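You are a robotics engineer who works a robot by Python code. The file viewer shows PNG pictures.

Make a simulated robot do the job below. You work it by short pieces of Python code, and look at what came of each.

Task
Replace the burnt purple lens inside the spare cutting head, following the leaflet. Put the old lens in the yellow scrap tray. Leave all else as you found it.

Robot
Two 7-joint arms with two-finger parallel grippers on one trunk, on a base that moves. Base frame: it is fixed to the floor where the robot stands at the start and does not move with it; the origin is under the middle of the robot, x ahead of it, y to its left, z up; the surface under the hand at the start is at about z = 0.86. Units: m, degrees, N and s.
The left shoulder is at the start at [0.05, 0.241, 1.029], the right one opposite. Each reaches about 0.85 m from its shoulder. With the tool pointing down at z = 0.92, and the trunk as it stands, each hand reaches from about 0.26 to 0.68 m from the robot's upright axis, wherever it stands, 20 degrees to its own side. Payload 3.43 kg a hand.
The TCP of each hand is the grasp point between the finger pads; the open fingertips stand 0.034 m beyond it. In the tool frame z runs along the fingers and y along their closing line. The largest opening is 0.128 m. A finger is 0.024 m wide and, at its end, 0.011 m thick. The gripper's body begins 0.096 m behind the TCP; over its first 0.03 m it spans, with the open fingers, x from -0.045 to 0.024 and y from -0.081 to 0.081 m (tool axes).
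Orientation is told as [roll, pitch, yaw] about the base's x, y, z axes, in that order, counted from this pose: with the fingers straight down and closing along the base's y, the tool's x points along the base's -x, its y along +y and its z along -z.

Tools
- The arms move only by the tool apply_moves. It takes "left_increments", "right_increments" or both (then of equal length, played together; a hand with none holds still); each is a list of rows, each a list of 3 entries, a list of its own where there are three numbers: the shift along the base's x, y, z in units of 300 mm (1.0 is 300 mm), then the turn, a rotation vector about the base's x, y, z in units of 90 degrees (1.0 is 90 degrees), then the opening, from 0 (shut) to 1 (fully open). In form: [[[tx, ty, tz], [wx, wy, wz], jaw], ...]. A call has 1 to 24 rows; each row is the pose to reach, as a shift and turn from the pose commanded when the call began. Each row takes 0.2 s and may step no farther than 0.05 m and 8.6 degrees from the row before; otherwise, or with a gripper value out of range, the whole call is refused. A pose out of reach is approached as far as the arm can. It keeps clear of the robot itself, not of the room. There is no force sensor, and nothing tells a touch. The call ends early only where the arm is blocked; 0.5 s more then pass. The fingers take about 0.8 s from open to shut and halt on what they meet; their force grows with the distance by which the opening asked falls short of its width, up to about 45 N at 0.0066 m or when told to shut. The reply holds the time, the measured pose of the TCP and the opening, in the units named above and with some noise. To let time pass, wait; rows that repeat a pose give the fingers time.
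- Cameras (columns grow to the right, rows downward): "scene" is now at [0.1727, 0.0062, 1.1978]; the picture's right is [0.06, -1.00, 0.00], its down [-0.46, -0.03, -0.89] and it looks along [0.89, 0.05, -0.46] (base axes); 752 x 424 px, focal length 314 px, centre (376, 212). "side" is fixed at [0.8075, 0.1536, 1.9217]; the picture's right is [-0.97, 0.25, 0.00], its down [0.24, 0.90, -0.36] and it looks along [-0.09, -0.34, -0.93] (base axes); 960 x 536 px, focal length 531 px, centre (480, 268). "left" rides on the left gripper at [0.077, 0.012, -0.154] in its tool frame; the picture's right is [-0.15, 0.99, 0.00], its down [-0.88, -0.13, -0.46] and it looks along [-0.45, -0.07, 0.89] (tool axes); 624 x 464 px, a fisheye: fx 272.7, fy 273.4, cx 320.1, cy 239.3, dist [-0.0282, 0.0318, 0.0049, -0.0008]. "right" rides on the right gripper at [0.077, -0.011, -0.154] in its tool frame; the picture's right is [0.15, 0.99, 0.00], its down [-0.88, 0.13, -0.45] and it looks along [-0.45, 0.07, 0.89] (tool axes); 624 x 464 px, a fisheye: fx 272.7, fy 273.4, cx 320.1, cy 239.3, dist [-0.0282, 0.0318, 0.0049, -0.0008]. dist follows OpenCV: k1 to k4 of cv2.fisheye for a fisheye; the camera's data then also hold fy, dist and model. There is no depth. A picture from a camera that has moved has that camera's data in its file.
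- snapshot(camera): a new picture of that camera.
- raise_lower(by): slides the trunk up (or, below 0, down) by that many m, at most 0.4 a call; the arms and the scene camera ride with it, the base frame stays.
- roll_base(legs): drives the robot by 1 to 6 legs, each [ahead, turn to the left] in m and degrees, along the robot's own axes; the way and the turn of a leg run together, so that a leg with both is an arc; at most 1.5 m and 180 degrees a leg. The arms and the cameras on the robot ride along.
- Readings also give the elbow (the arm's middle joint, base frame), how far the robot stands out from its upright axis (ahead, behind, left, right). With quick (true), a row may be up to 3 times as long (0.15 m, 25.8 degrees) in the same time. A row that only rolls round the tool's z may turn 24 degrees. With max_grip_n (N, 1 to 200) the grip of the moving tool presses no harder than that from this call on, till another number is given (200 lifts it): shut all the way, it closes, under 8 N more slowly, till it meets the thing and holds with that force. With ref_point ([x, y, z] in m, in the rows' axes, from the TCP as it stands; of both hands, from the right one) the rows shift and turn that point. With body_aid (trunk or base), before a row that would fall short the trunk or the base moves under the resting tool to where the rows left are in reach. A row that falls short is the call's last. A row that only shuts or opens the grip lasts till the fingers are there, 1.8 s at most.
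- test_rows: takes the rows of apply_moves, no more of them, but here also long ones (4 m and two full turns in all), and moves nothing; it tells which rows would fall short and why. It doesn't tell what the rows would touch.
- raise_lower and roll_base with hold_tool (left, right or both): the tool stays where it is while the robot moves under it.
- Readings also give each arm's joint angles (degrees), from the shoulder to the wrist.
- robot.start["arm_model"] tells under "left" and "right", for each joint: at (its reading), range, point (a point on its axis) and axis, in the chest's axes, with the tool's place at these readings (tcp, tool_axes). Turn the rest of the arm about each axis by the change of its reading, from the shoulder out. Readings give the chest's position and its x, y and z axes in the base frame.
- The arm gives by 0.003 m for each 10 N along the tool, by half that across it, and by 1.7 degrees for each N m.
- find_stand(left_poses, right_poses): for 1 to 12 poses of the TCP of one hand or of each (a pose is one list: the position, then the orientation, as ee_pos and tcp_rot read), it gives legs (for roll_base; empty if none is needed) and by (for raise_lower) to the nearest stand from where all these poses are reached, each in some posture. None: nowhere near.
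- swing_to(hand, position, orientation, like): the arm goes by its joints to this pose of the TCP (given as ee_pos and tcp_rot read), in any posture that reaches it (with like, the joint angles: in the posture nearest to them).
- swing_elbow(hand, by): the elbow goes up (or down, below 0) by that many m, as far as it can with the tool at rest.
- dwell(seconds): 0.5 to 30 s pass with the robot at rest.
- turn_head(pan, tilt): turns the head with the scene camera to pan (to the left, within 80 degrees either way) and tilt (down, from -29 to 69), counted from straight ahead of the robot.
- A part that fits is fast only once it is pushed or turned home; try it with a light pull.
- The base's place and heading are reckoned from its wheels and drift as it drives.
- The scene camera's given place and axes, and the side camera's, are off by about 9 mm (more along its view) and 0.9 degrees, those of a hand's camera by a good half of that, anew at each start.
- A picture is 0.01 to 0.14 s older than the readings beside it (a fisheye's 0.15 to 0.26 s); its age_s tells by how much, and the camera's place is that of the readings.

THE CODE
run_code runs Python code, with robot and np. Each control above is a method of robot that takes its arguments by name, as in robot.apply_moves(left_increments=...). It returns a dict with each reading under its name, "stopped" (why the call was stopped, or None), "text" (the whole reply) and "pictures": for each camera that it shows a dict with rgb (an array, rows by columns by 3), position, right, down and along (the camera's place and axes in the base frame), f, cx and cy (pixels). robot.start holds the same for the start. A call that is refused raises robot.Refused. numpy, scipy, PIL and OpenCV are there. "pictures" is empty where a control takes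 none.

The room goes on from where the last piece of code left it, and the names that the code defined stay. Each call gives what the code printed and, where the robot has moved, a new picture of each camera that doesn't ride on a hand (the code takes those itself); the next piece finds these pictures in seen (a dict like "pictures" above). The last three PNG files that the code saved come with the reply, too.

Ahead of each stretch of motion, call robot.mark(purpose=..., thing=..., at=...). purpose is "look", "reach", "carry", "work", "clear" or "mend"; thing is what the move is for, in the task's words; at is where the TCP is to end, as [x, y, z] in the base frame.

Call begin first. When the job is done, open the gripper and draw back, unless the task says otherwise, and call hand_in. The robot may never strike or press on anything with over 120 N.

Request:
begin()

```text
The code runs in /workdir/runs/start0.
t: 0.0
left_ee_pos: [0.5124, 0.2596, 1.0438]
left_tcp_rot: [0.0, 0.0, 0.0]
left_opening: 0.1281
left_joint angles: [116.7, 35.6, -86.6, 68.6, -75.5, 115.2, -143.0]
left_elbow: [0.2843, 0.4079, 1.1458]
right_ee_pos: [0.496, -0.1114, 1.0701]
right_tcp_rot: [0.1, -0.1, 0.0]
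right_opening: 0.128
right_joint angles: [117.7, 17.0, -82.2, 63.4, -71.7, 115.2, -127.6]
right_elbow: [0.3171, -0.3138, 1.173]
trunk travel left (down, up): [-0.2, 0.201]
robot x, y, heading: [-0.0007, 0.0014, -0.1]
stands out: [0.56, 0.28, 0.468, 0.38]
chest position: [-0.0007, -0.0004, 1.0278]
chest axes: [[1.0, 0.0, 0.0], [0.0, 1.0, 0.0], [0.0, 0.0, 1.0]]
head pan, tilt: [3.4, 27.1]
at 0 s; pictures: scene, side
```

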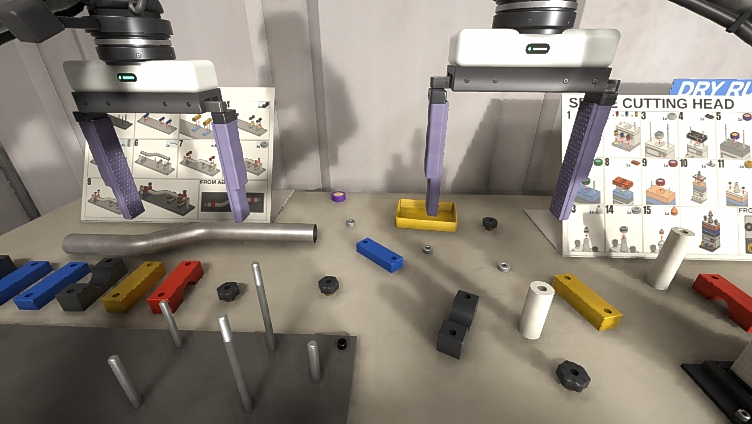

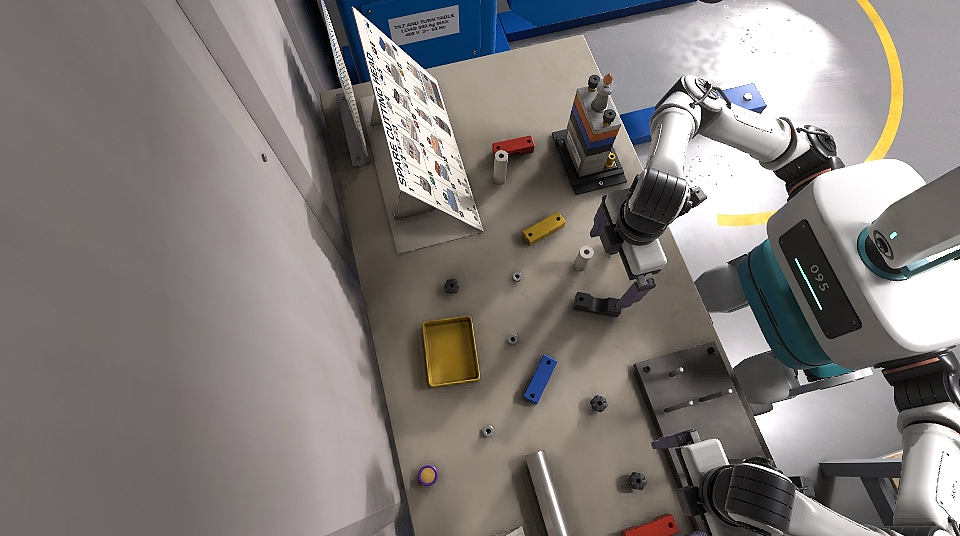

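```python
from PIL import Image
import cv2, json
print(robot.start.keys())
print({k:v for k,v in robot.start.items() if k not in ('pictures','text')})
def save(img,name,box=None,s=1):
    a=img['rgb'] if isinstance(img,dict) else img
    im=Image.fromarray(np.asarray(a).astype(np.uint8))
    if box: im=im.crop(box)
    if s!=1: im=im.resize((int(im.width*s),int(im.height*s)),Image.LANCZOS)
    im.save(name)
P=robot.start['pictures']
for k,p in P.items(): print(k,{a:b for a,b in p.items() if a!='rgb'})
save(P['side'],'a.png',(340,0,660,260),4)
save(P['scene'],'b.png',(540,70,752,280),5)
```

```text
dict_keys(['stopped', 'text', 't', 'left_ee_pos', 'left_tcp_rot', 'left_opening', 'left_joint angles', 'left_elbow', 'right_ee_pos', 'right_tcp_rot', 'right_opening', 'right_joint angles', 'right_elbow', 'trunk travel left (down, up)', 'robot x, y, heading', 'stands out', 'chest position', 'chest axes', 'head pan, tilt', 'pictures', 'arm_model'])
{'stopped': None, 't': 0.0, 'left_ee_pos': [0.5124, 0.2596, 1.0438], 'left_tcp_rot': [0.0, 0.0, 0.0], 'left_opening': 0.1281, 'left_joint angles': [116.7, 35.6, -86.6, 68.6, -75.5, 115.2, -143.0], 'left_elbow': [0.2843, 0.4079, 1.1458], 'right_ee_pos': [0.496, -0.1114, 1.0701], 'right_tcp_rot': [0.1, -0.1, 0.0], 'right_opening': 0.128, 'right_joint angles': [117.7, 17.0, -82.2, 63.4, -71.7, 115.2, -127.6], 'right_elbow': [0.3171, -0.3138, 1.173], 'trunk travel left (down, up)': [-0.2, 0.201], 'robot x, y, heading': [-0.0007, 0.0014, -0.1], 'stands out': [0.56, 0.28, 0.468, 0.38], 'chest position': [-0.0007, -0.0004, 1.0278], 'chest axes': [[1.0, 0.0, 0.0], [0.0, 1.0, 0.0], [0.0, 0.0, 1.0]], 'head pan, tilt': [3.4, 27.1], 'arm_model': {'left': {'at': [116.7, 35.56, -86.62, 68.59, -75.54, 115.16, -143.02], 'range': [[-66.0, 170.0], [-23.0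, 147.0], [-147.0, 147.0], [2.0, 144.0], [-164.0, 164.0], [-115.0, 115.0], [-172.0, 172.0]], 'point': [[0.05, 0.1767, 0.0], [0.05, 0.2411, 0.0], [0.1176, 0.2952, 0.034], [0.2851, 0.4052, 0.1196], [0.3645, 0.3698, 0.1649], [0.5121, 0.2589, 0.2517], [0.5121, 0.2588, 0.1967]], 'axis': [[0.0, -1.0, 0.0], [-0.4493, 0.0, 0.8934], [-0.7268, -0.5816, -0.3655], [0.4791, -0.048, -0.8764], [-0.7235, 0.5437, -0.4253], [0.6008, 0.7994, -0.0002], [0.0, 0.0002, 1.0]], 'slides': [False, False, False, False, False, False, False], 'tcp': [0.5121, 0.2588, 0.0157], 'tool_axes': [[-1.0, -0.001, 0.0], [-0.001, 1.0, -0.0002], [0.0, -0.0002, -1.0]]}, 'right': {'at': [117.72, 17.02, -82.25, 63.42, -71.71, 115.16, -127.59], 'range': [[-66.0, 170.0], [-23.0, 147.0], [-147.0, 147.0], [2.0, 144.0], [-164.0, 164.0], [-115.0, 115.0], [-172.0, 172.0]], 'point': [[0.05, -0.1768, 0.0], [0.05, -0.2412, 0.0], [0.1287, -0.2684, 0.0414], [0.3163, -0.3129, 0.143], [0.3827, -0.2579, 0.1896], [0.4953, -0.1117, 0.2766], [0.4954, -0.1117, 0.2216]], 'axis': [[0.0, -1.0, 0.0], [0.4652, 0.0, -0.8852], [0.8465, -0.2927, 0.4448], [-0.4959, -0.129, 0.8588], [0.5522, 0.7164, 0.4264], [-0.792, 0.6105, -0.0001], [0.0009, 0.001, -1.0]], 'slides': [False, False, False, False, False, False, False], 'tcp': [0.4956, -0.1115, 0.0406], 'tool_axes': [[-1.0, 0.0007, -0.0009], [0.0007, 1.0, 0.001], [0.0009, 0.001, -1.0]]}}}
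scene {'position': array([0.1727, 0.0062, 1.1978]), 'right': array([ 0.0594, -0.9982,  0.    ]), 'down': array([-0.4553, -0.0271, -0.8899]), 'along': array([ 0.8883,  0.0529, -0.4561]), 'f': 313.7, 'cx': 376.0, 'cy': 212.0, 'age_s': 0.044}
right {'position': array([ 0.4184, -0.1241,  1.2229]), 'right': array([-1.464e-01,  9.892e-01,  6.000e-04]), 'down': array([0.8799, 0.1298, 0.4571]), 'along': array([ 0.4521,  0.0675, -0.8894]), 'f': 272.7, 'cx': 320.1, 'cy': 239.3, 'fy': 273.4, 'dist': array([-0.0282,  0.0318,  0.0049, -0.0008]), 'model': 'fisheye', 'age_s': 0.233}
left {'position': array([0.4339, 0.2702, 1.1966]), 'right': array([ 1.463e-01,  9.893e-01, -3.000e-04]), 'down': array([ 0.8808, -0.1301,  0.4553]), 'along': array([ 0.4503, -0.0669, -0.8904]), 'f': 272.7, 'cx': 320.1, 'cy': 239.3, 'fy': 273.4, 'dist': array([-0.0282,  0.0318,  0.0049, -0.0008]), 'model': 'fisheye', 'age_s': 0.157}
side {'position': array([0.8075, 0.1536, 1.9217]), 'right': array([-0.9677,  0.252 ,  0.    ]), 'down': array([ 0.2355,  0.9044, -0.3559]), 'along': array([-0.0897, -0.3444, -0.9345]), 'f': 531.4, 'cx': 480.0, 'cy': 268.0, 'age_s': 0.121}
at 0 s; pictures: a.png, b.png
```

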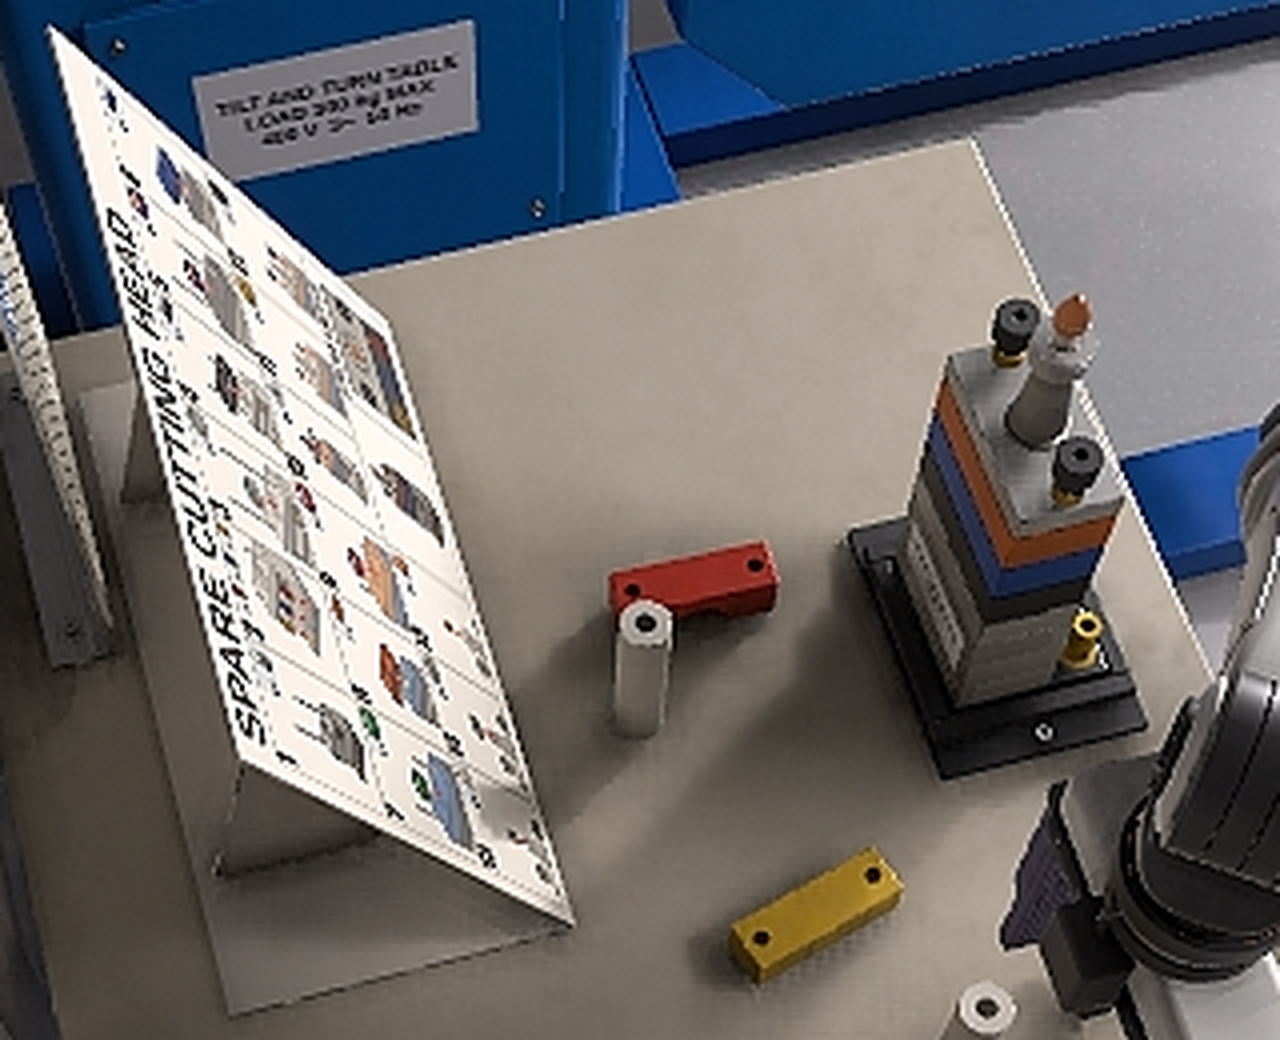

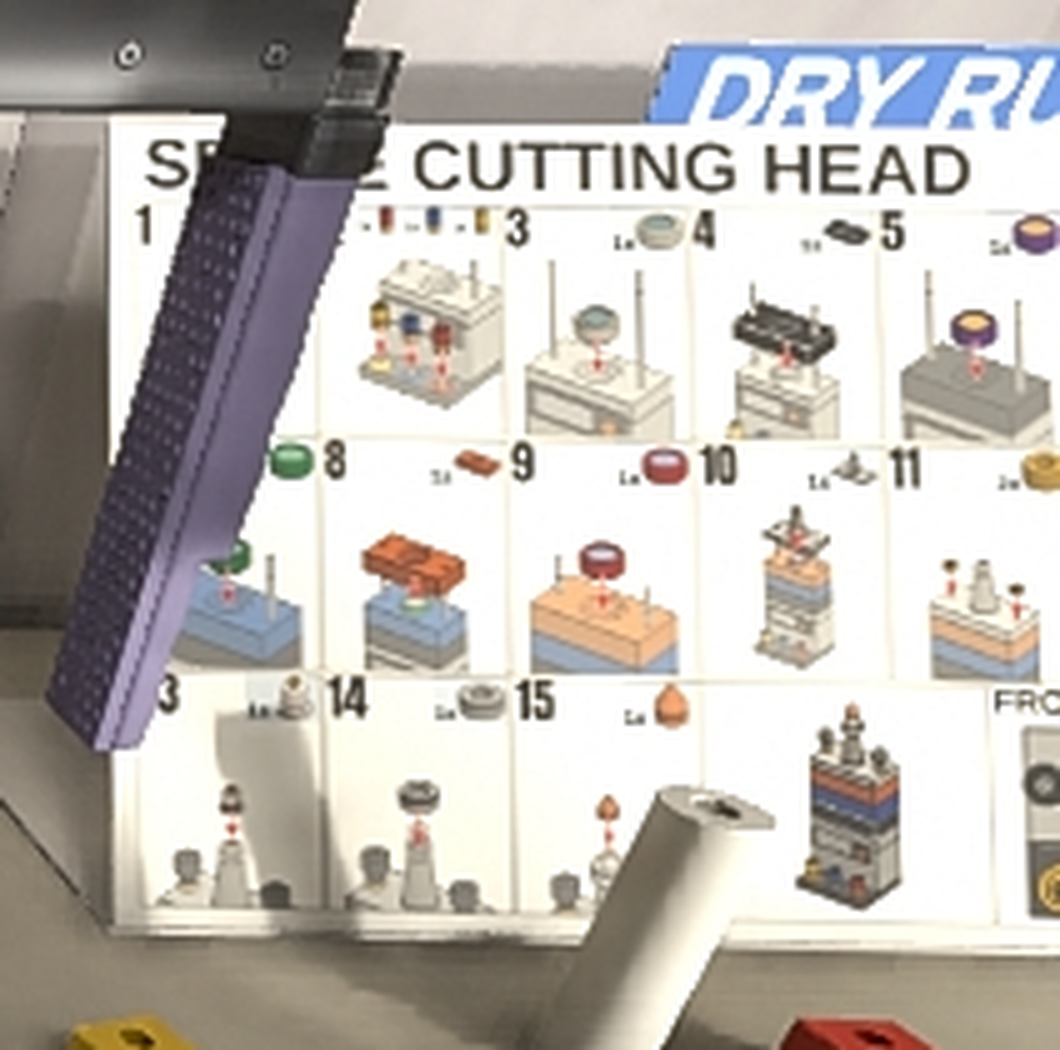

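```python
robot.mark(purpose="look", thing="leaflet and spare cutting head", at=[0.496,-0.111,1.07])
r=robot.turn_head(pan=-42,tilt=24)
print(r['text'])
s=robot.snapshot(camera='scene')
p=s['pictures']['scene']; S1=p
print({a:b for a,b in p.items() if a!='rgb'})
save(p,'a.png',None,2)
save(P['right'],'b.png',None,2)
```

```text
t: 1.5
left_ee_pos: [0.5125, 0.2596, 1.0438]
left_tcp_rot: [0.0, 0.0, 0.0]
left_opening: 0.1281
left_joint angles: [116.7, 35.6, -86.6, 68.6, -75.5, 115.2, -143.0]
left_elbow: [0.2843, 0.4079, 1.1458]
right_ee_pos: [0.496, -0.1114, 1.0701]
right_tcp_rot: [0.1, -0.1, 0.0]
right_opening: 0.128
right_joint angles: [117.7, 17.0, -82.2, 63.4, -71.7, 115.2, -127.6]
right_elbow: [0.3171, -0.3138, 1.173]
trunk travel left (down, up): [-0.2, 0.201]
robot x, y, heading: [-0.0007, 0.0014, -0.1]
stands out: [0.56, 0.28, 0.468, 0.38]
chest position: [-0.0007, -0.0004, 1.0277]
chest axes: [[1.0, 0.0, 0.0], [0.0, 1.0, 0.0], [0.0, 0.0, 1.0]]
head pan, tilt: [-42.0, 24.0]
{'position': array([ 0.1473, -0.0696,  1.2035]), 'right': array([-0.6693, -0.743 ,  0.    ]), 'down': array([-0.3017,  0.2718, -0.9139]), 'along': array([ 0.679 , -0.6116, -0.406 ]), 'f': 313.7, 'cx': 376.0, 'cy': 212.0, 'age_s': 0.047}
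at 2 s; pictures: scene, side, a.png, b.png
```

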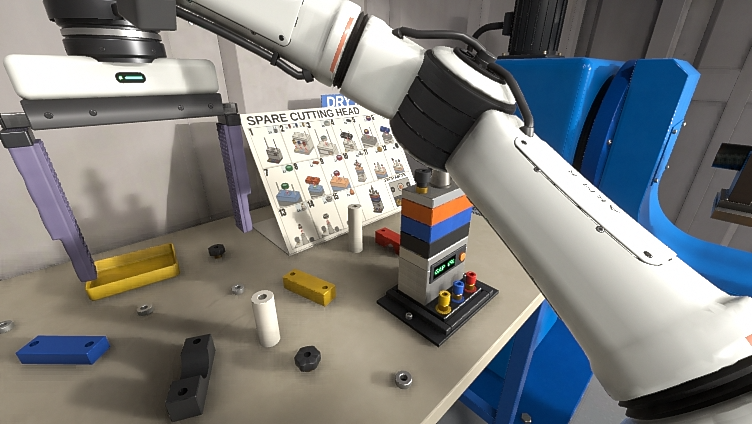

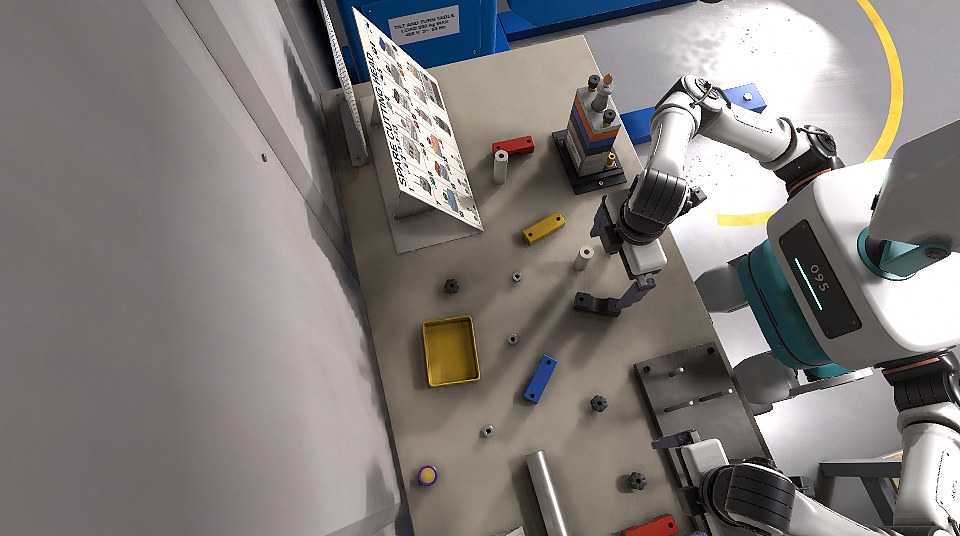

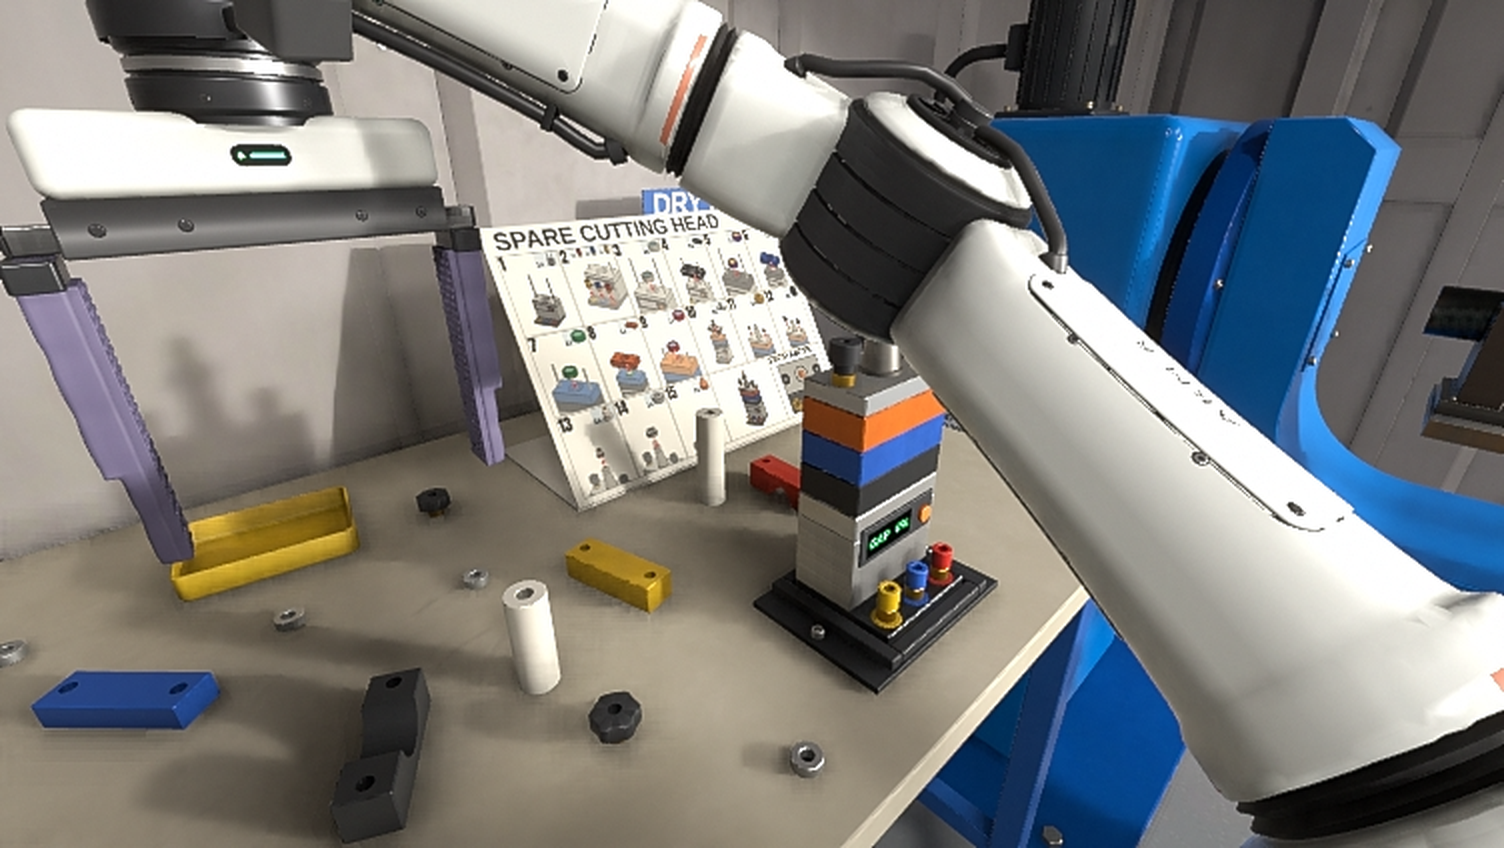

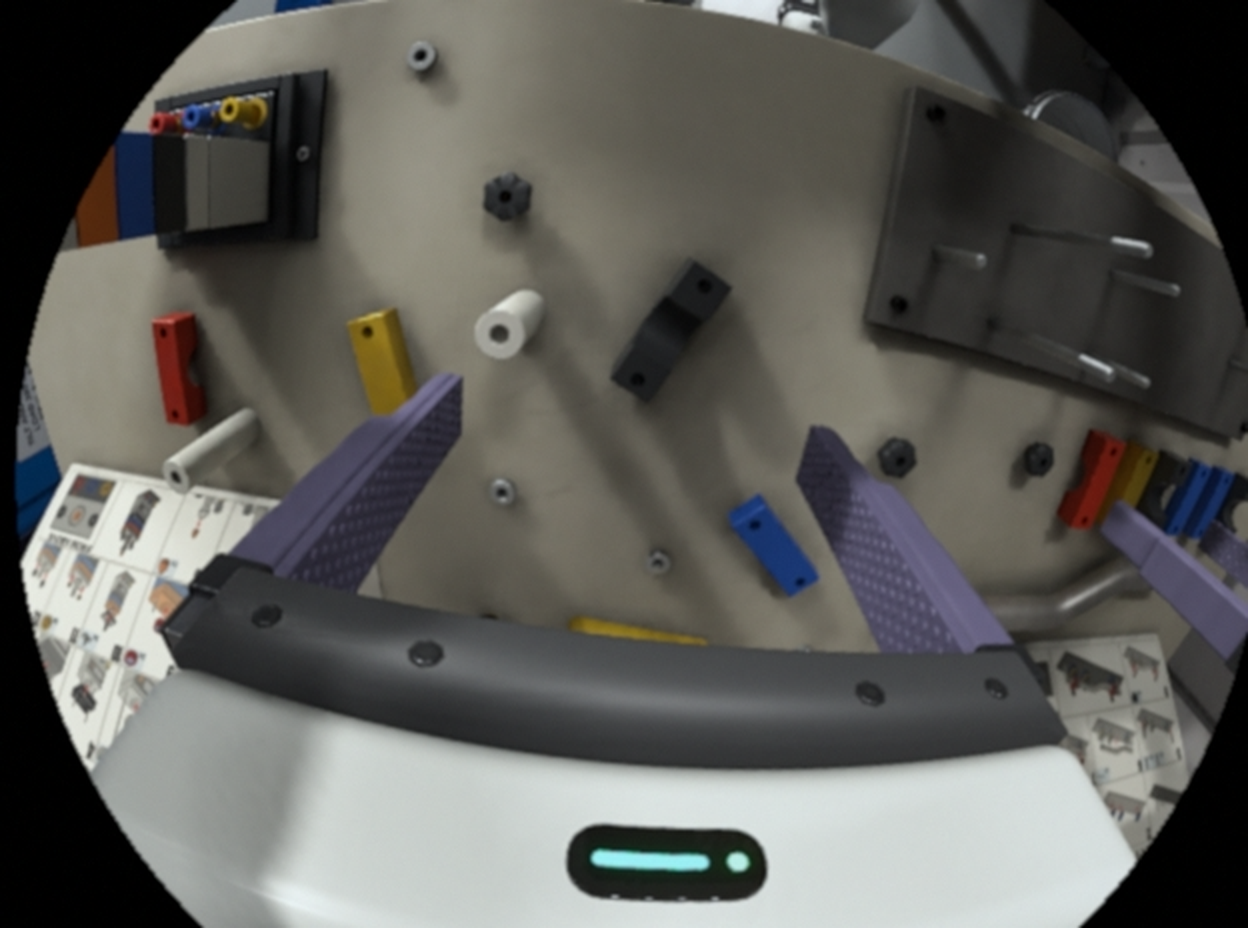

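```python
from scipy.spatial.transform import Rotation as Rot
def ray(p,u,v):
    if p.get('model')=='fisheye':
        x=(u-p['cx'])/p['f']; y=(v-p['cy'])/p['fy']
        td=np.hypot(x,y); th=td; k=p['dist']
        for _ in range(20):
            f=th*(1+k[0]*th**2+k[1]*th**4+k[2]*th**6+k[3]*th**8)-td
            df=1+3*k[0]*th**2+5*k[1]*th**4+7*k[2]*th**6+9*k[3]*th**8
            th-=f/df
        s=np.sin(th)/max(td,1e-9)
        d=np.array([x*s,y*s,np.cos(th)])
    else:
        d=np.array([(u-p['cx'])/p['f'],(v-p['cy'])/p['f'],1.])
    w=d[0]*p['right']+d[1]*p['down']+d[2]*p['along']
    return w/np.linalg.norm(w)
def proj(p,X):
    X=np.asarray(X,float); d=X-p['position']
    x=d@p['right']; y=d@p['down']; z=d@p['along']
    if p.get('model')=='fisheye':
        r=np.hypot(x,y); th=np.arctan2(r,z); k=p['dist']
        td=th*(1+k[0]*th**2+k[1]*th**4+k[2]*th**6+k[3]*th**8)
        s=td/np.maximum(r,1e-12)
        return np.stack([p['cx']+p['f']*x*s,p['cy']+p['fy']*y*s],-1)
    return np.stack([p['cx']+p['f']*x/z,p['cy']+p['f']*y/z],-1)
def onz(p,u,v,z):
    d=ray(p,u,v); t=(z-p['position'][2])/d[2]; return p['position']+t*d
def tri(obs):
    A=np.zeros((3,3)); b=np.zeros(3)
    for p,u,v in obs:
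        d=ray(p,u,v); M=np.eye(3)-np.outer(d,d); A+=M; b+=M@p['position']
    X=np.linalg.solve(A,b)
    res=[np.linalg.norm(np.cross(ray(p,u,v),X-p['position'])) for p,u,v in obs]
    return X,np.round(res,4)
np.set_printoptions(precision=4,suppress=True)
def stack(cam,n=8):
    ps=[robot.snapshot(camera=cam)['pictures'][cam] for _ in range(n)]
    q=dict(ps[-1]); q['rgb']=np.mean([np.asarray(x['rgb'],float) for x in ps],0)
    return q
from PIL import ImageDraw
def zoom(p,name,box,s,step=10,pts=None,gam=1.0):
    a=np.asarray(p['rgb'],float)
    a=255*(a/255)**gam
    im=Image.fromarray(np.clip(a,0,255).astype(np.uint8)).crop(box)
    im=im.resize((int(im.width*s),int(im.height*s)),Image.BICUBIC)
    d=ImageDraw.Draw(im)
    if step:
        for u in range((box[0]//step+1)*step,box[2],step):
            x=(u-box[0]+.5)*s; d.line([x,0,x,8],fill=(255,255,0)); d.text((x+2,8),str(u),fill=(255,255,0))
        for v in range((box[1]//step+1)*step,box[3],step):
            y=(v-box[1]+.5)*s; d.line([0,y,8,y],fill=(255,255,0)); d.text((10,y-4),str(v),fill=(255,255,0))
    if pts is not None:
        for (u,v) in pts:
            x=(u-box[0]+.5)*s; y=(v-box[1]+.5)*s
            d.ellipse([x-2,y-2,x+2,y+2],fill=(0,255,0))
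    im.save(name)
SD=stack('side'); SC=stack('scene')
zoom(SD,'a.png',(540,60,640,200),8)
zoom(SC,'b.png',(365,150,510,355),6)
zoom(SC,'c.png',(235,100,425,260),7,0)
print(robot.snapshot(camera='side')['t'])
```

```text
Traceback (most recent call last):
  File "code3", line 61, in <module>
    print(robot.snapshot(camera='side')['t'])
          ~~~~~~~~~~~~~~~~~~~~~~~~~~~~~^^^^^
KeyError: 't'
at 2 s; pictures: a.png, b.png, c.png
```

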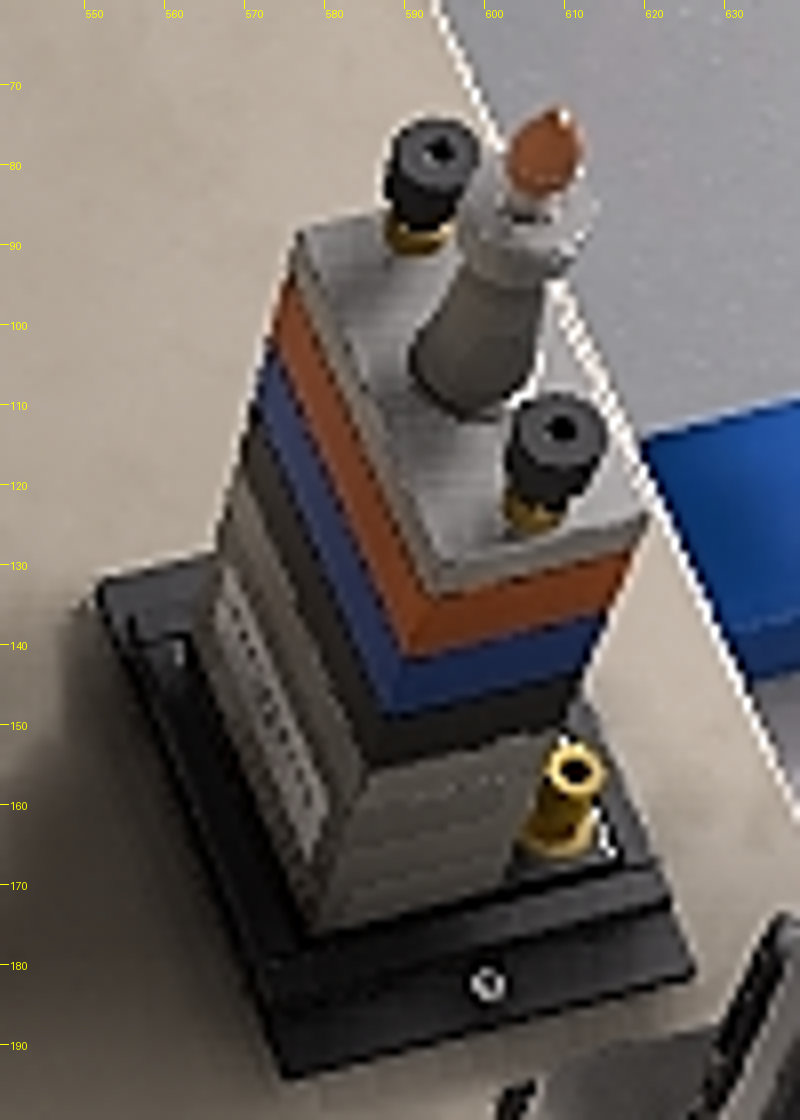

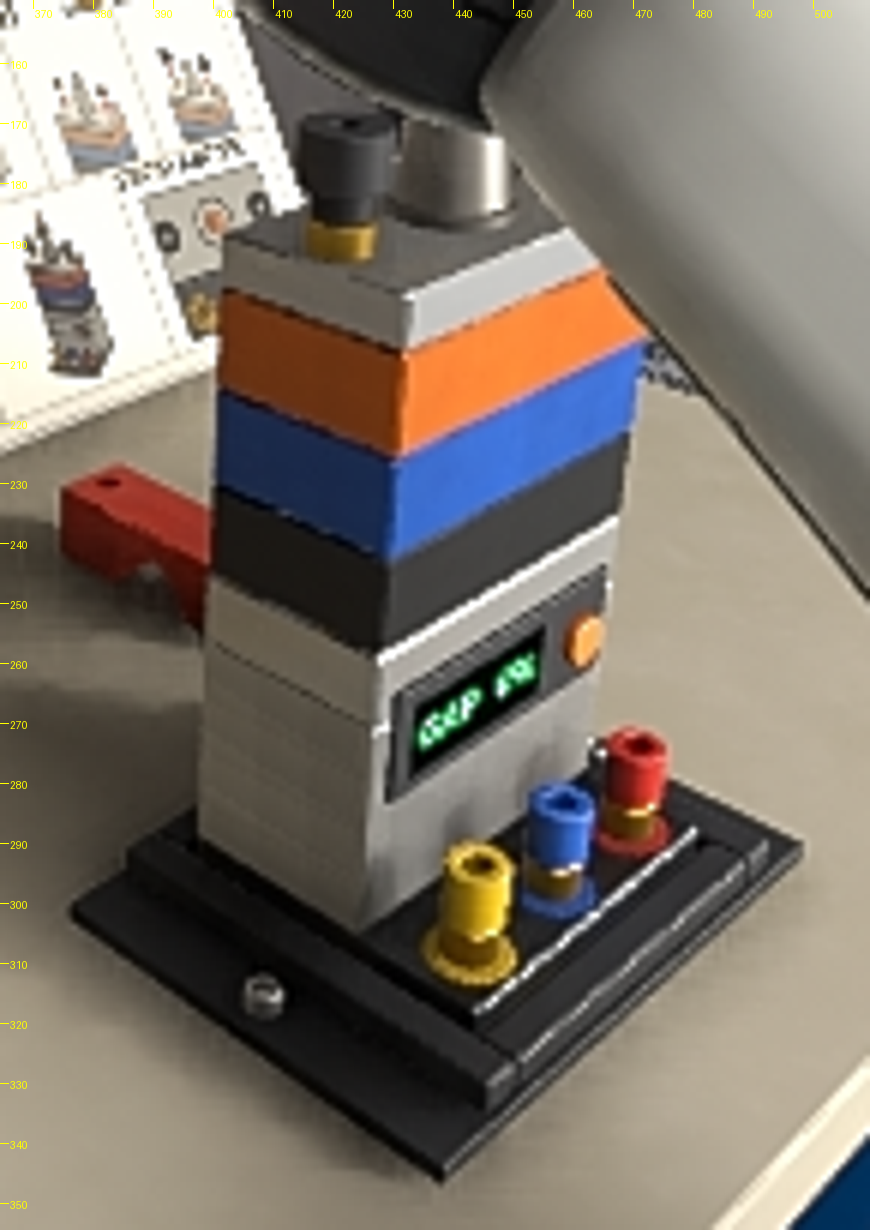

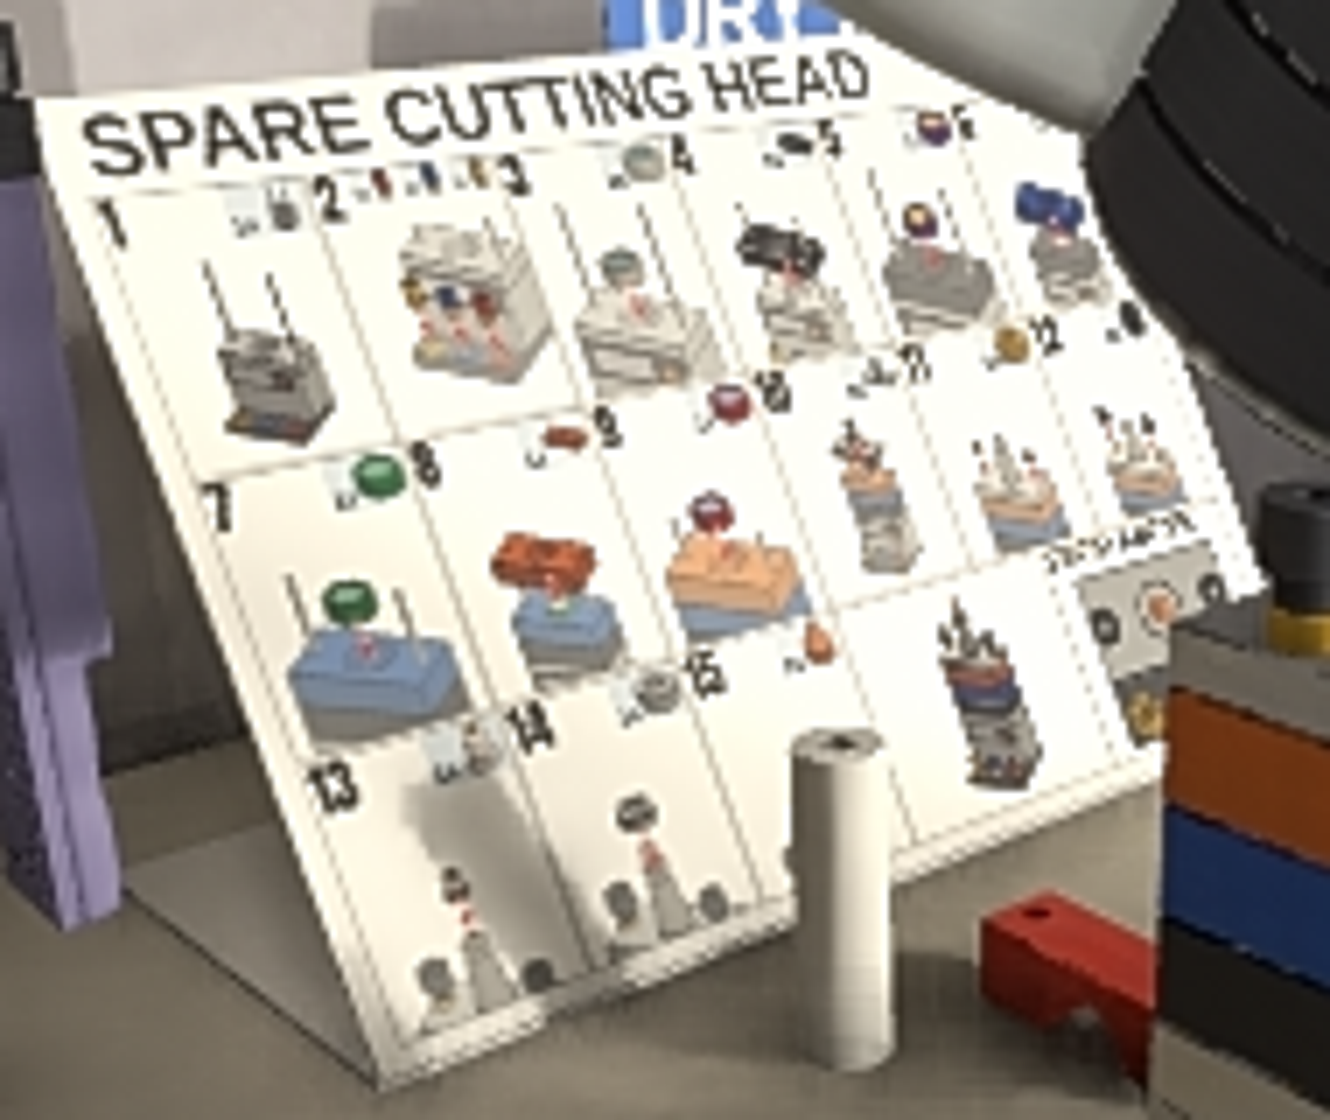

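```python
def z2(box,s,x,y): return (box[0]+x/s-.5, box[1]+y/s-.5)
bs=(540,60,640,200); bc=(365,150,510,355)
S0=P['scene']
def T2(n,a,b):
    X,res=tri([(SD,*z2(bs,8,*a)),(SC,*z2(bc,6,*b))]); print(n,X,res); return X
T2('near knob top',(560,430),(347,122))
T2('top plate corner (-x,+y)',(648,515),(410,293))
T2('top plate corner (+x,+y)',(437,566),(224,235))
T2('base corner (-x,+y)',(696,970),(443,1170))
T2('base corner (+x,+y)',(284,1076),(70,908))
T2('bolt',(487,985),(263,990))
T2('yellow plug',(576,770),(480,863))
T2('black bottom (+x,+y)',(366,772),(211,572))
T2('blue bottom (+x,+y)',(388,718),(215,484))
T2('orange bottom (+x,+y)',(410,660),(218,388))
T2('orange top (+x,+y)',(432,597),(220,287))
print('lens',tri([(SD,428,475),(S0,338,194)]))
print('tray corners',[onz(SD,u,v,0.88) for u,v in [(422,320),(471,316),(480,380),(429,387)]])
print('white1',tri([(SD,586,252),(S0,542,288),(SC,262,297),(P['right'],250,166)]))
print('white2',tri([(SD,502,155),(S0,684,231),(SC,355,207)]))
print('nut',tri([(SD,517,276),(S0,504,265),(SC,237,288),(P['right'],250.5,245.5)]))
print('nut2',tri([(SD,513,339),(S0,428,248),(SC,144,308),(P['right'],328.5,280.5)]))
zoom(SD,'a.png',(400,300,500,500),6)
zoom(S0,'b.png',(320,180,470,240),8)
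```

```text
near knob top [ 0.4117 -0.3951  1.0838] [0.0022 0.0022]
top plate corner (-x,+y) [ 0.3843 -0.3869  1.0522] [0.0021 0.0021]
top plate corner (+x,+y) [ 0.439  -0.3854  1.052 ] [0.0027 0.0027]
base corner (-x,+y) [ 0.3299 -0.356   0.858 ] [0.0043 0.0043]
base corner (+x,+y) [ 0.4547 -0.3517  0.86  ] [0.0046 0.0046]
bolt [ 0.3925 -0.362   0.8664] [0.0045 0.0045]
yellow plug [ 0.3603 -0.4037  0.9026] [0.0036 0.0036]
black bottom (+x,+y) [ 0.4389 -0.3858  0.9594] [0.0035 0.0035]
blue bottom (+x,+y) [ 0.4382 -0.3852  0.9855] [0.0033 0.0033]
orange bottom (+x,+y) [ 0.438  -0.3847  1.0124] [0.0031 0.0031]
orange top (+x,+y) [ 0.4382 -0.3843  1.0394] [0.0032 0.0032]
lens (array([0.901 , 0.142 , 0.8733]), array([0.0049, 0.0049]))
tray corners [array([ 0.8494, -0.151 ,  0.88  ]), array([ 0.7514, -0.1341,  0.88  ]), array([ 0.7662, -0.0051,  0.88  ]), array([ 0.8649, -0.017 ,  0.88  ])]
white1 (array([ 0.4941, -0.1873,  0.9313]), array([0.0045, 0.002 , 0.0069, 0.0075]))
white2 (array([ 0.6074, -0.4324,  0.9573]), array([0.0045, 0.0007, 0.0047]))
nut (array([ 0.6332, -0.1947,  0.8633]), array([0.0045, 0.0029, 0.0084, 0.0084]))
nut2 (array([ 0.6787, -0.0661,  0.8635]), array([0.0045, 0.0031, 0.0074, 0.0074]))
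at 2 s; pictures: a.png, b.png
```

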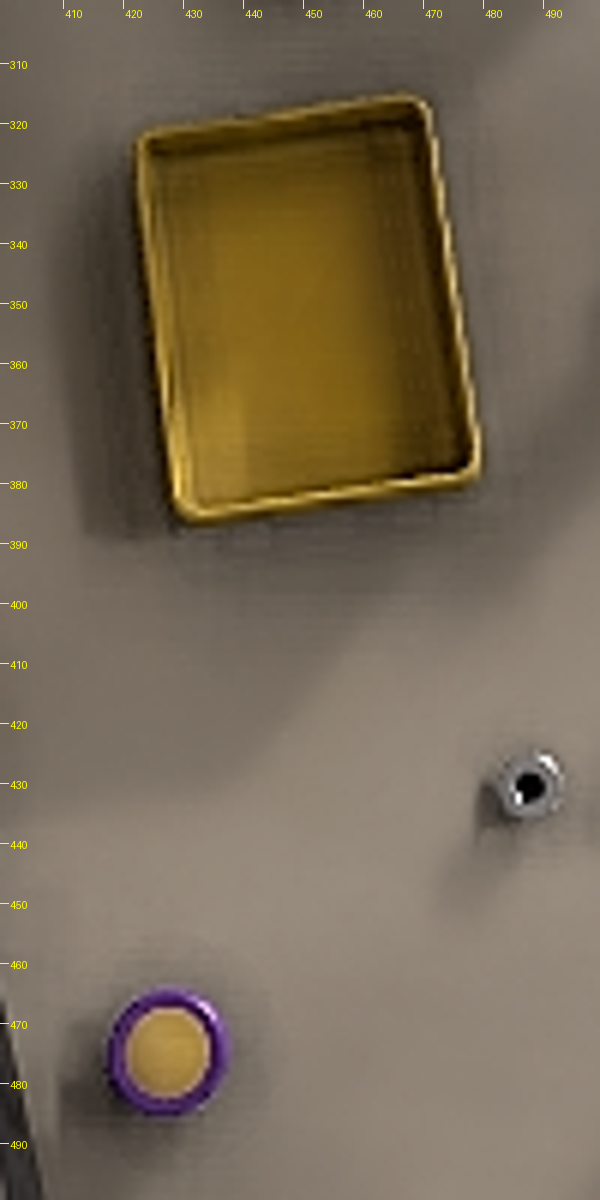

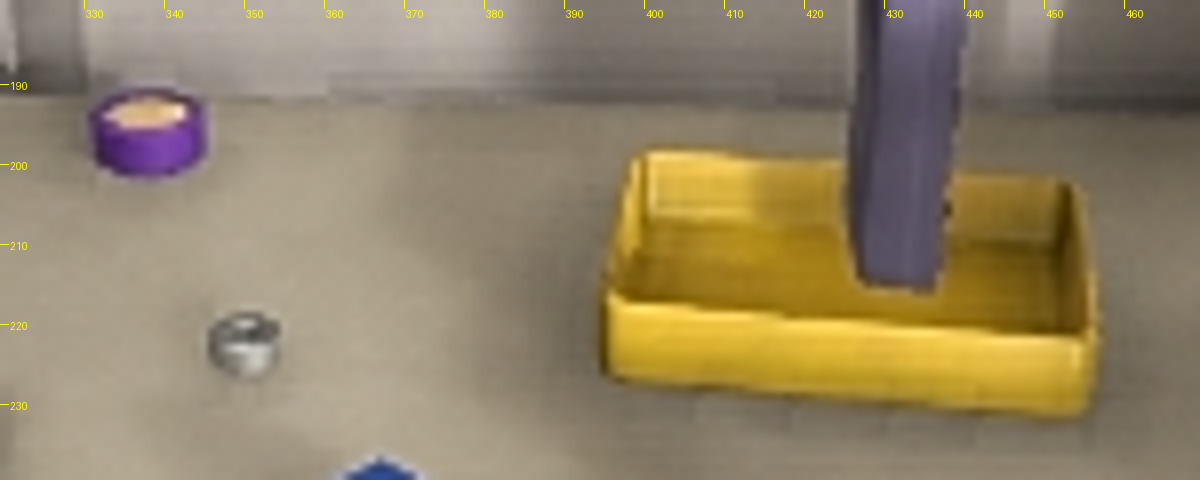

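```python
def ortho(p,z,xr,yr,res,name,grid=0.05):
    # image up = +x, left = +y
    xs=np.arange(xr[1],xr[0],-res); ys=np.arange(yr[1],yr[0],-res)
    X,Y=np.meshgrid(xs,ys,indexing='ij')
    uv=proj(p,np.stack([X,Y,np.full_like(X,z)],-1)).astype(np.float32)
    im=cv2.remap(np.asarray(p['rgb'],np.float32),uv[...,0],uv[...,1],cv2.INTER_CUBIC)
    im=Image.fromarray(np.clip(im,0,255).astype(np.uint8)); d=ImageDraw.Draw(im,'RGBA')
    if grid:
        for x in np.arange(np.ceil(xr[0]/grid)*grid,xr[1],grid):
            r=(xr[1]-x)/res; d.line([0,r,im.width,r],fill=(0,255,255,50)); d.text((2,r-10),'%.3f'%x,fill=(255,255,0))
        for y in np.arange(np.ceil(yr[0]/grid)*grid,yr[1],grid):
            c=(yr[1]-y)/res; d.line([c,0,c,im.height],fill=(0,255,255,50)); d.text((c+2,2),'%.3f'%y,fill=(255,255,0))
    if name: im.save(name)
    return im
ortho(SD,0.86,(0.0,1.05),(-0.85,0.45),0.001,'a.png')
for pose in [[0.901,0.142,0.895,0,0,0],[0.901,0.142,0.895,0,-30,0],[0.901,0.142,0.895,0,-45,0],[0.88,0.142,0.895,0,-60,0]]:
    print(pose,robot.find_stand(left_poses=[pose])['text'])
for pose in [[0.412,-0.435,1.10,0,0,0],[0.412,-0.435,1.20,0,0,0],[0.412,-0.435,1.10,0,0,90],[0.412,-0.435,1.10,0,0,-90],[0.412,-0.435,1.2,0,0,-90],[0.81,-0.08,0.91,0,0,0],[0.81,-0.08,0.91,0,-30,0],[0.45,-0.62,0.895,0,0,-90]]:
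    print(pose,robot.find_stand(right_poses=[pose])['text'])
```

```text
[0.901, 0.142, 0.895, 0, 0, 0] legs: None
by: None
[0.901, 0.142, 0.895, 0, -30, 0] legs: [[0.0, 45.0], [0.1061, 0.0], [0.0, -135.0]]
by: 0.0
[0.901, 0.142, 0.895, 0, -45, 0] legs: [[0.0, -60.0]]
by: 0.0
[0.88, 0.142, 0.895, 0, -60, 0] legs: [[0.0, -45.0], [0.1061, 0.0], [0.0, 30.0]]
by: 0.0
[0.412, -0.435, 1.1, 0, 0, 0] legs: []
by: 0.1
[0.412, -0.435, 1.2, 0, 0, 0] legs: []
by: 0.2
[0.412, -0.435, 1.1, 0, 0, 90] legs: []
by: 0.1
[0.412, -0.435, 1.1, 0, 0, -90] legs: []
by: 0.1
[0.412, -0.435, 1.2, 0, 0, -90] legs: []
by: 0.2
[0.81, -0.08, 0.91, 0, 0, 0] legs: [[0.0, -45.0], [0.1061, 0.0], [0.0, 135.0]]
by: 0.1
[0.81, -0.08, 0.91, 0, -30, 0] legs: [[0.075, 0.0], [0.0, 30.0]]
by: 0.1
[0.45, -0.62, 0.895, 0, 0, -90] legs: [[0.0, -45.0], [0.1061, 0.0], [0.0, 45.0]]
by: 0.0
at 2 s; pictures: scene, side, a.png
```

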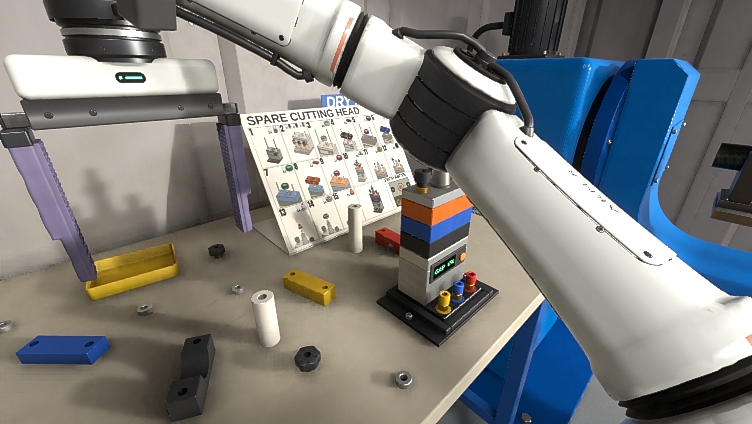

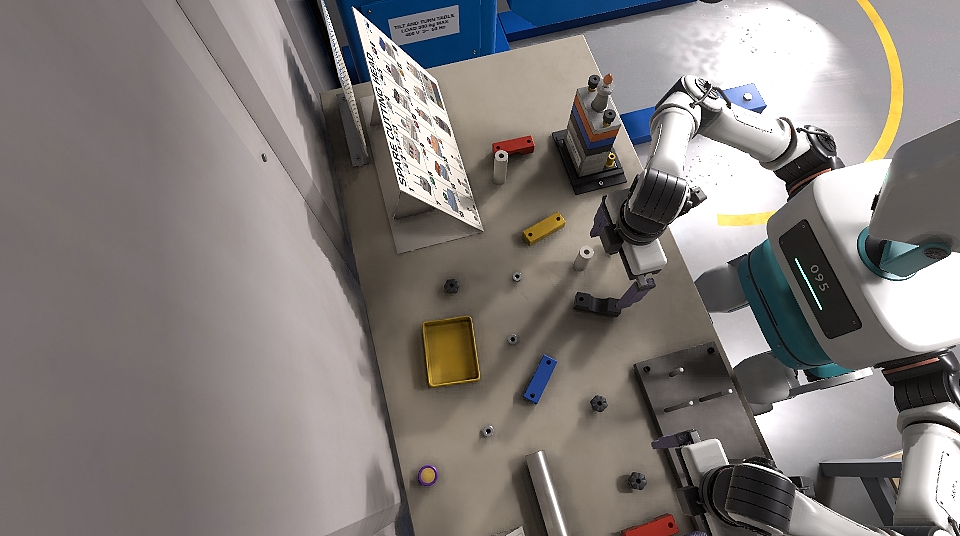

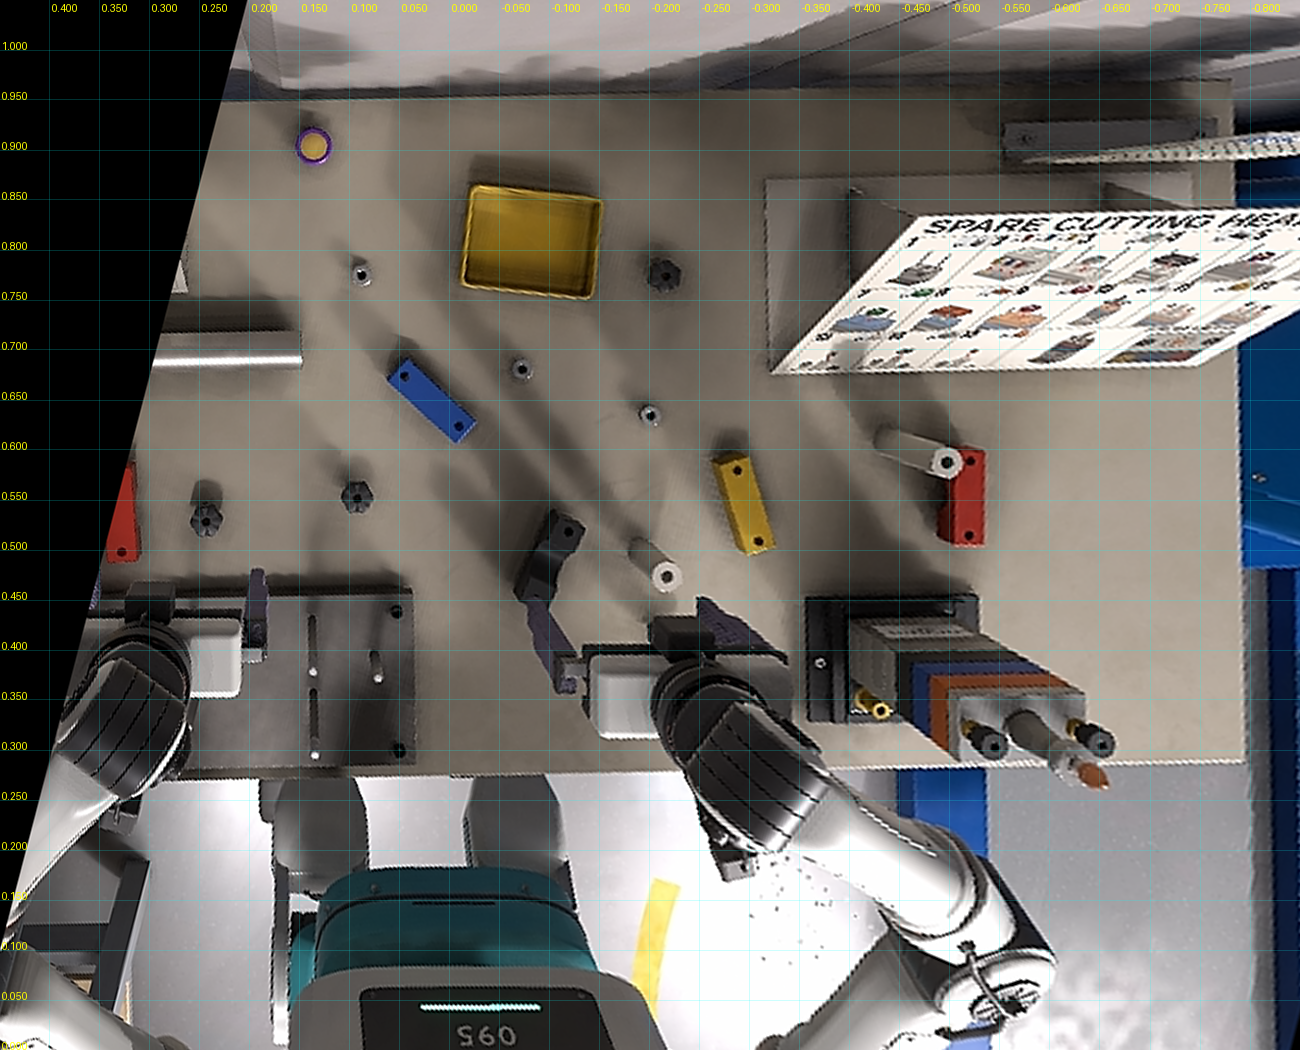

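```python
zoom(SD,'a.png',(660,130,960,536),3,20,gam=0.8)
LH=stack('left',4); RH=stack('right',4)
zoom(LH,'b.png',(0,0,624,464),2,50,gam=0.7)
zoom(RH,'c.png',(0,0,624,464),2,50,gam=0.7)
for z in (0.0,0.05,0.1):
    print('blue bar',z,[onz(SD,u,v,z) for u,v in [(622,112),(753,83),(766,106),(632,140)]])
for z in (0.1,0.2,0.3):
    print('wheels',z,[onz(SD,u,v,z) for u,v in [(700,275),(715,312),(740,368),(755,415),(865,377),(820,470)]])
```

```text
blue bar 0.0 [array([-0.1589, -1.1026,  0.    ]), array([-0.7781, -1.1024,  0.    ]), array([-0.7799, -0.9736,  0.    ]), array([-0.1507, -0.9562, -0.    ])]
blue bar 0.05 [array([-0.1338, -1.0699,  0.05  ]), array([-0.7369, -1.0697,  0.05  ]), array([-0.7386, -0.9442,  0.05  ]), array([-0.1258, -0.9273,  0.05  ])]
blue bar 0.1 [array([-0.1086, -1.0372,  0.1   ]), array([-0.6956, -1.037 ,  0.1   ]), array([-0.6973, -0.9149,  0.1   ]), array([-0.1009, -0.8984,  0.1   ])]
wheels 0.1 [array([-0.1376, -0.2889,  0.1   ]), array([-0.1339, -0.1451,  0.1   ]), array([-0.1363,  0.061 ,  0.1   ]), array([-0.119 ,  0.2174,  0.1   ]), array([-0.535 ,  0.1964,  0.1   ]), array([-0.2471,  0.4271,  0.1   ])]
wheels 0.2 [array([-0.0857, -0.2647,  0.2   ]), array([-0.0822, -0.1287,  0.2   ]), array([-0.0845,  0.0661,  0.2   ]), array([-0.0681,  0.2139,  0.2   ]), array([-0.4613,  0.1941,  0.2   ]), array([-0.1892,  0.4121,  0.2   ])]
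wheels 0.3 [array([-0.0338, -0.2404,  0.3   ]), array([-0.0305, -0.1123,  0.3   ]), array([-0.0327,  0.0712,  0.3   ]), array([-0.0173,  0.2104,  0.3   ]), array([-0.3876,  0.1917,  0.3   ]), array([-0.1314,  0.3971,  0.3   ])]
at 2 s; pictures: a.png, b.png, c.png
```

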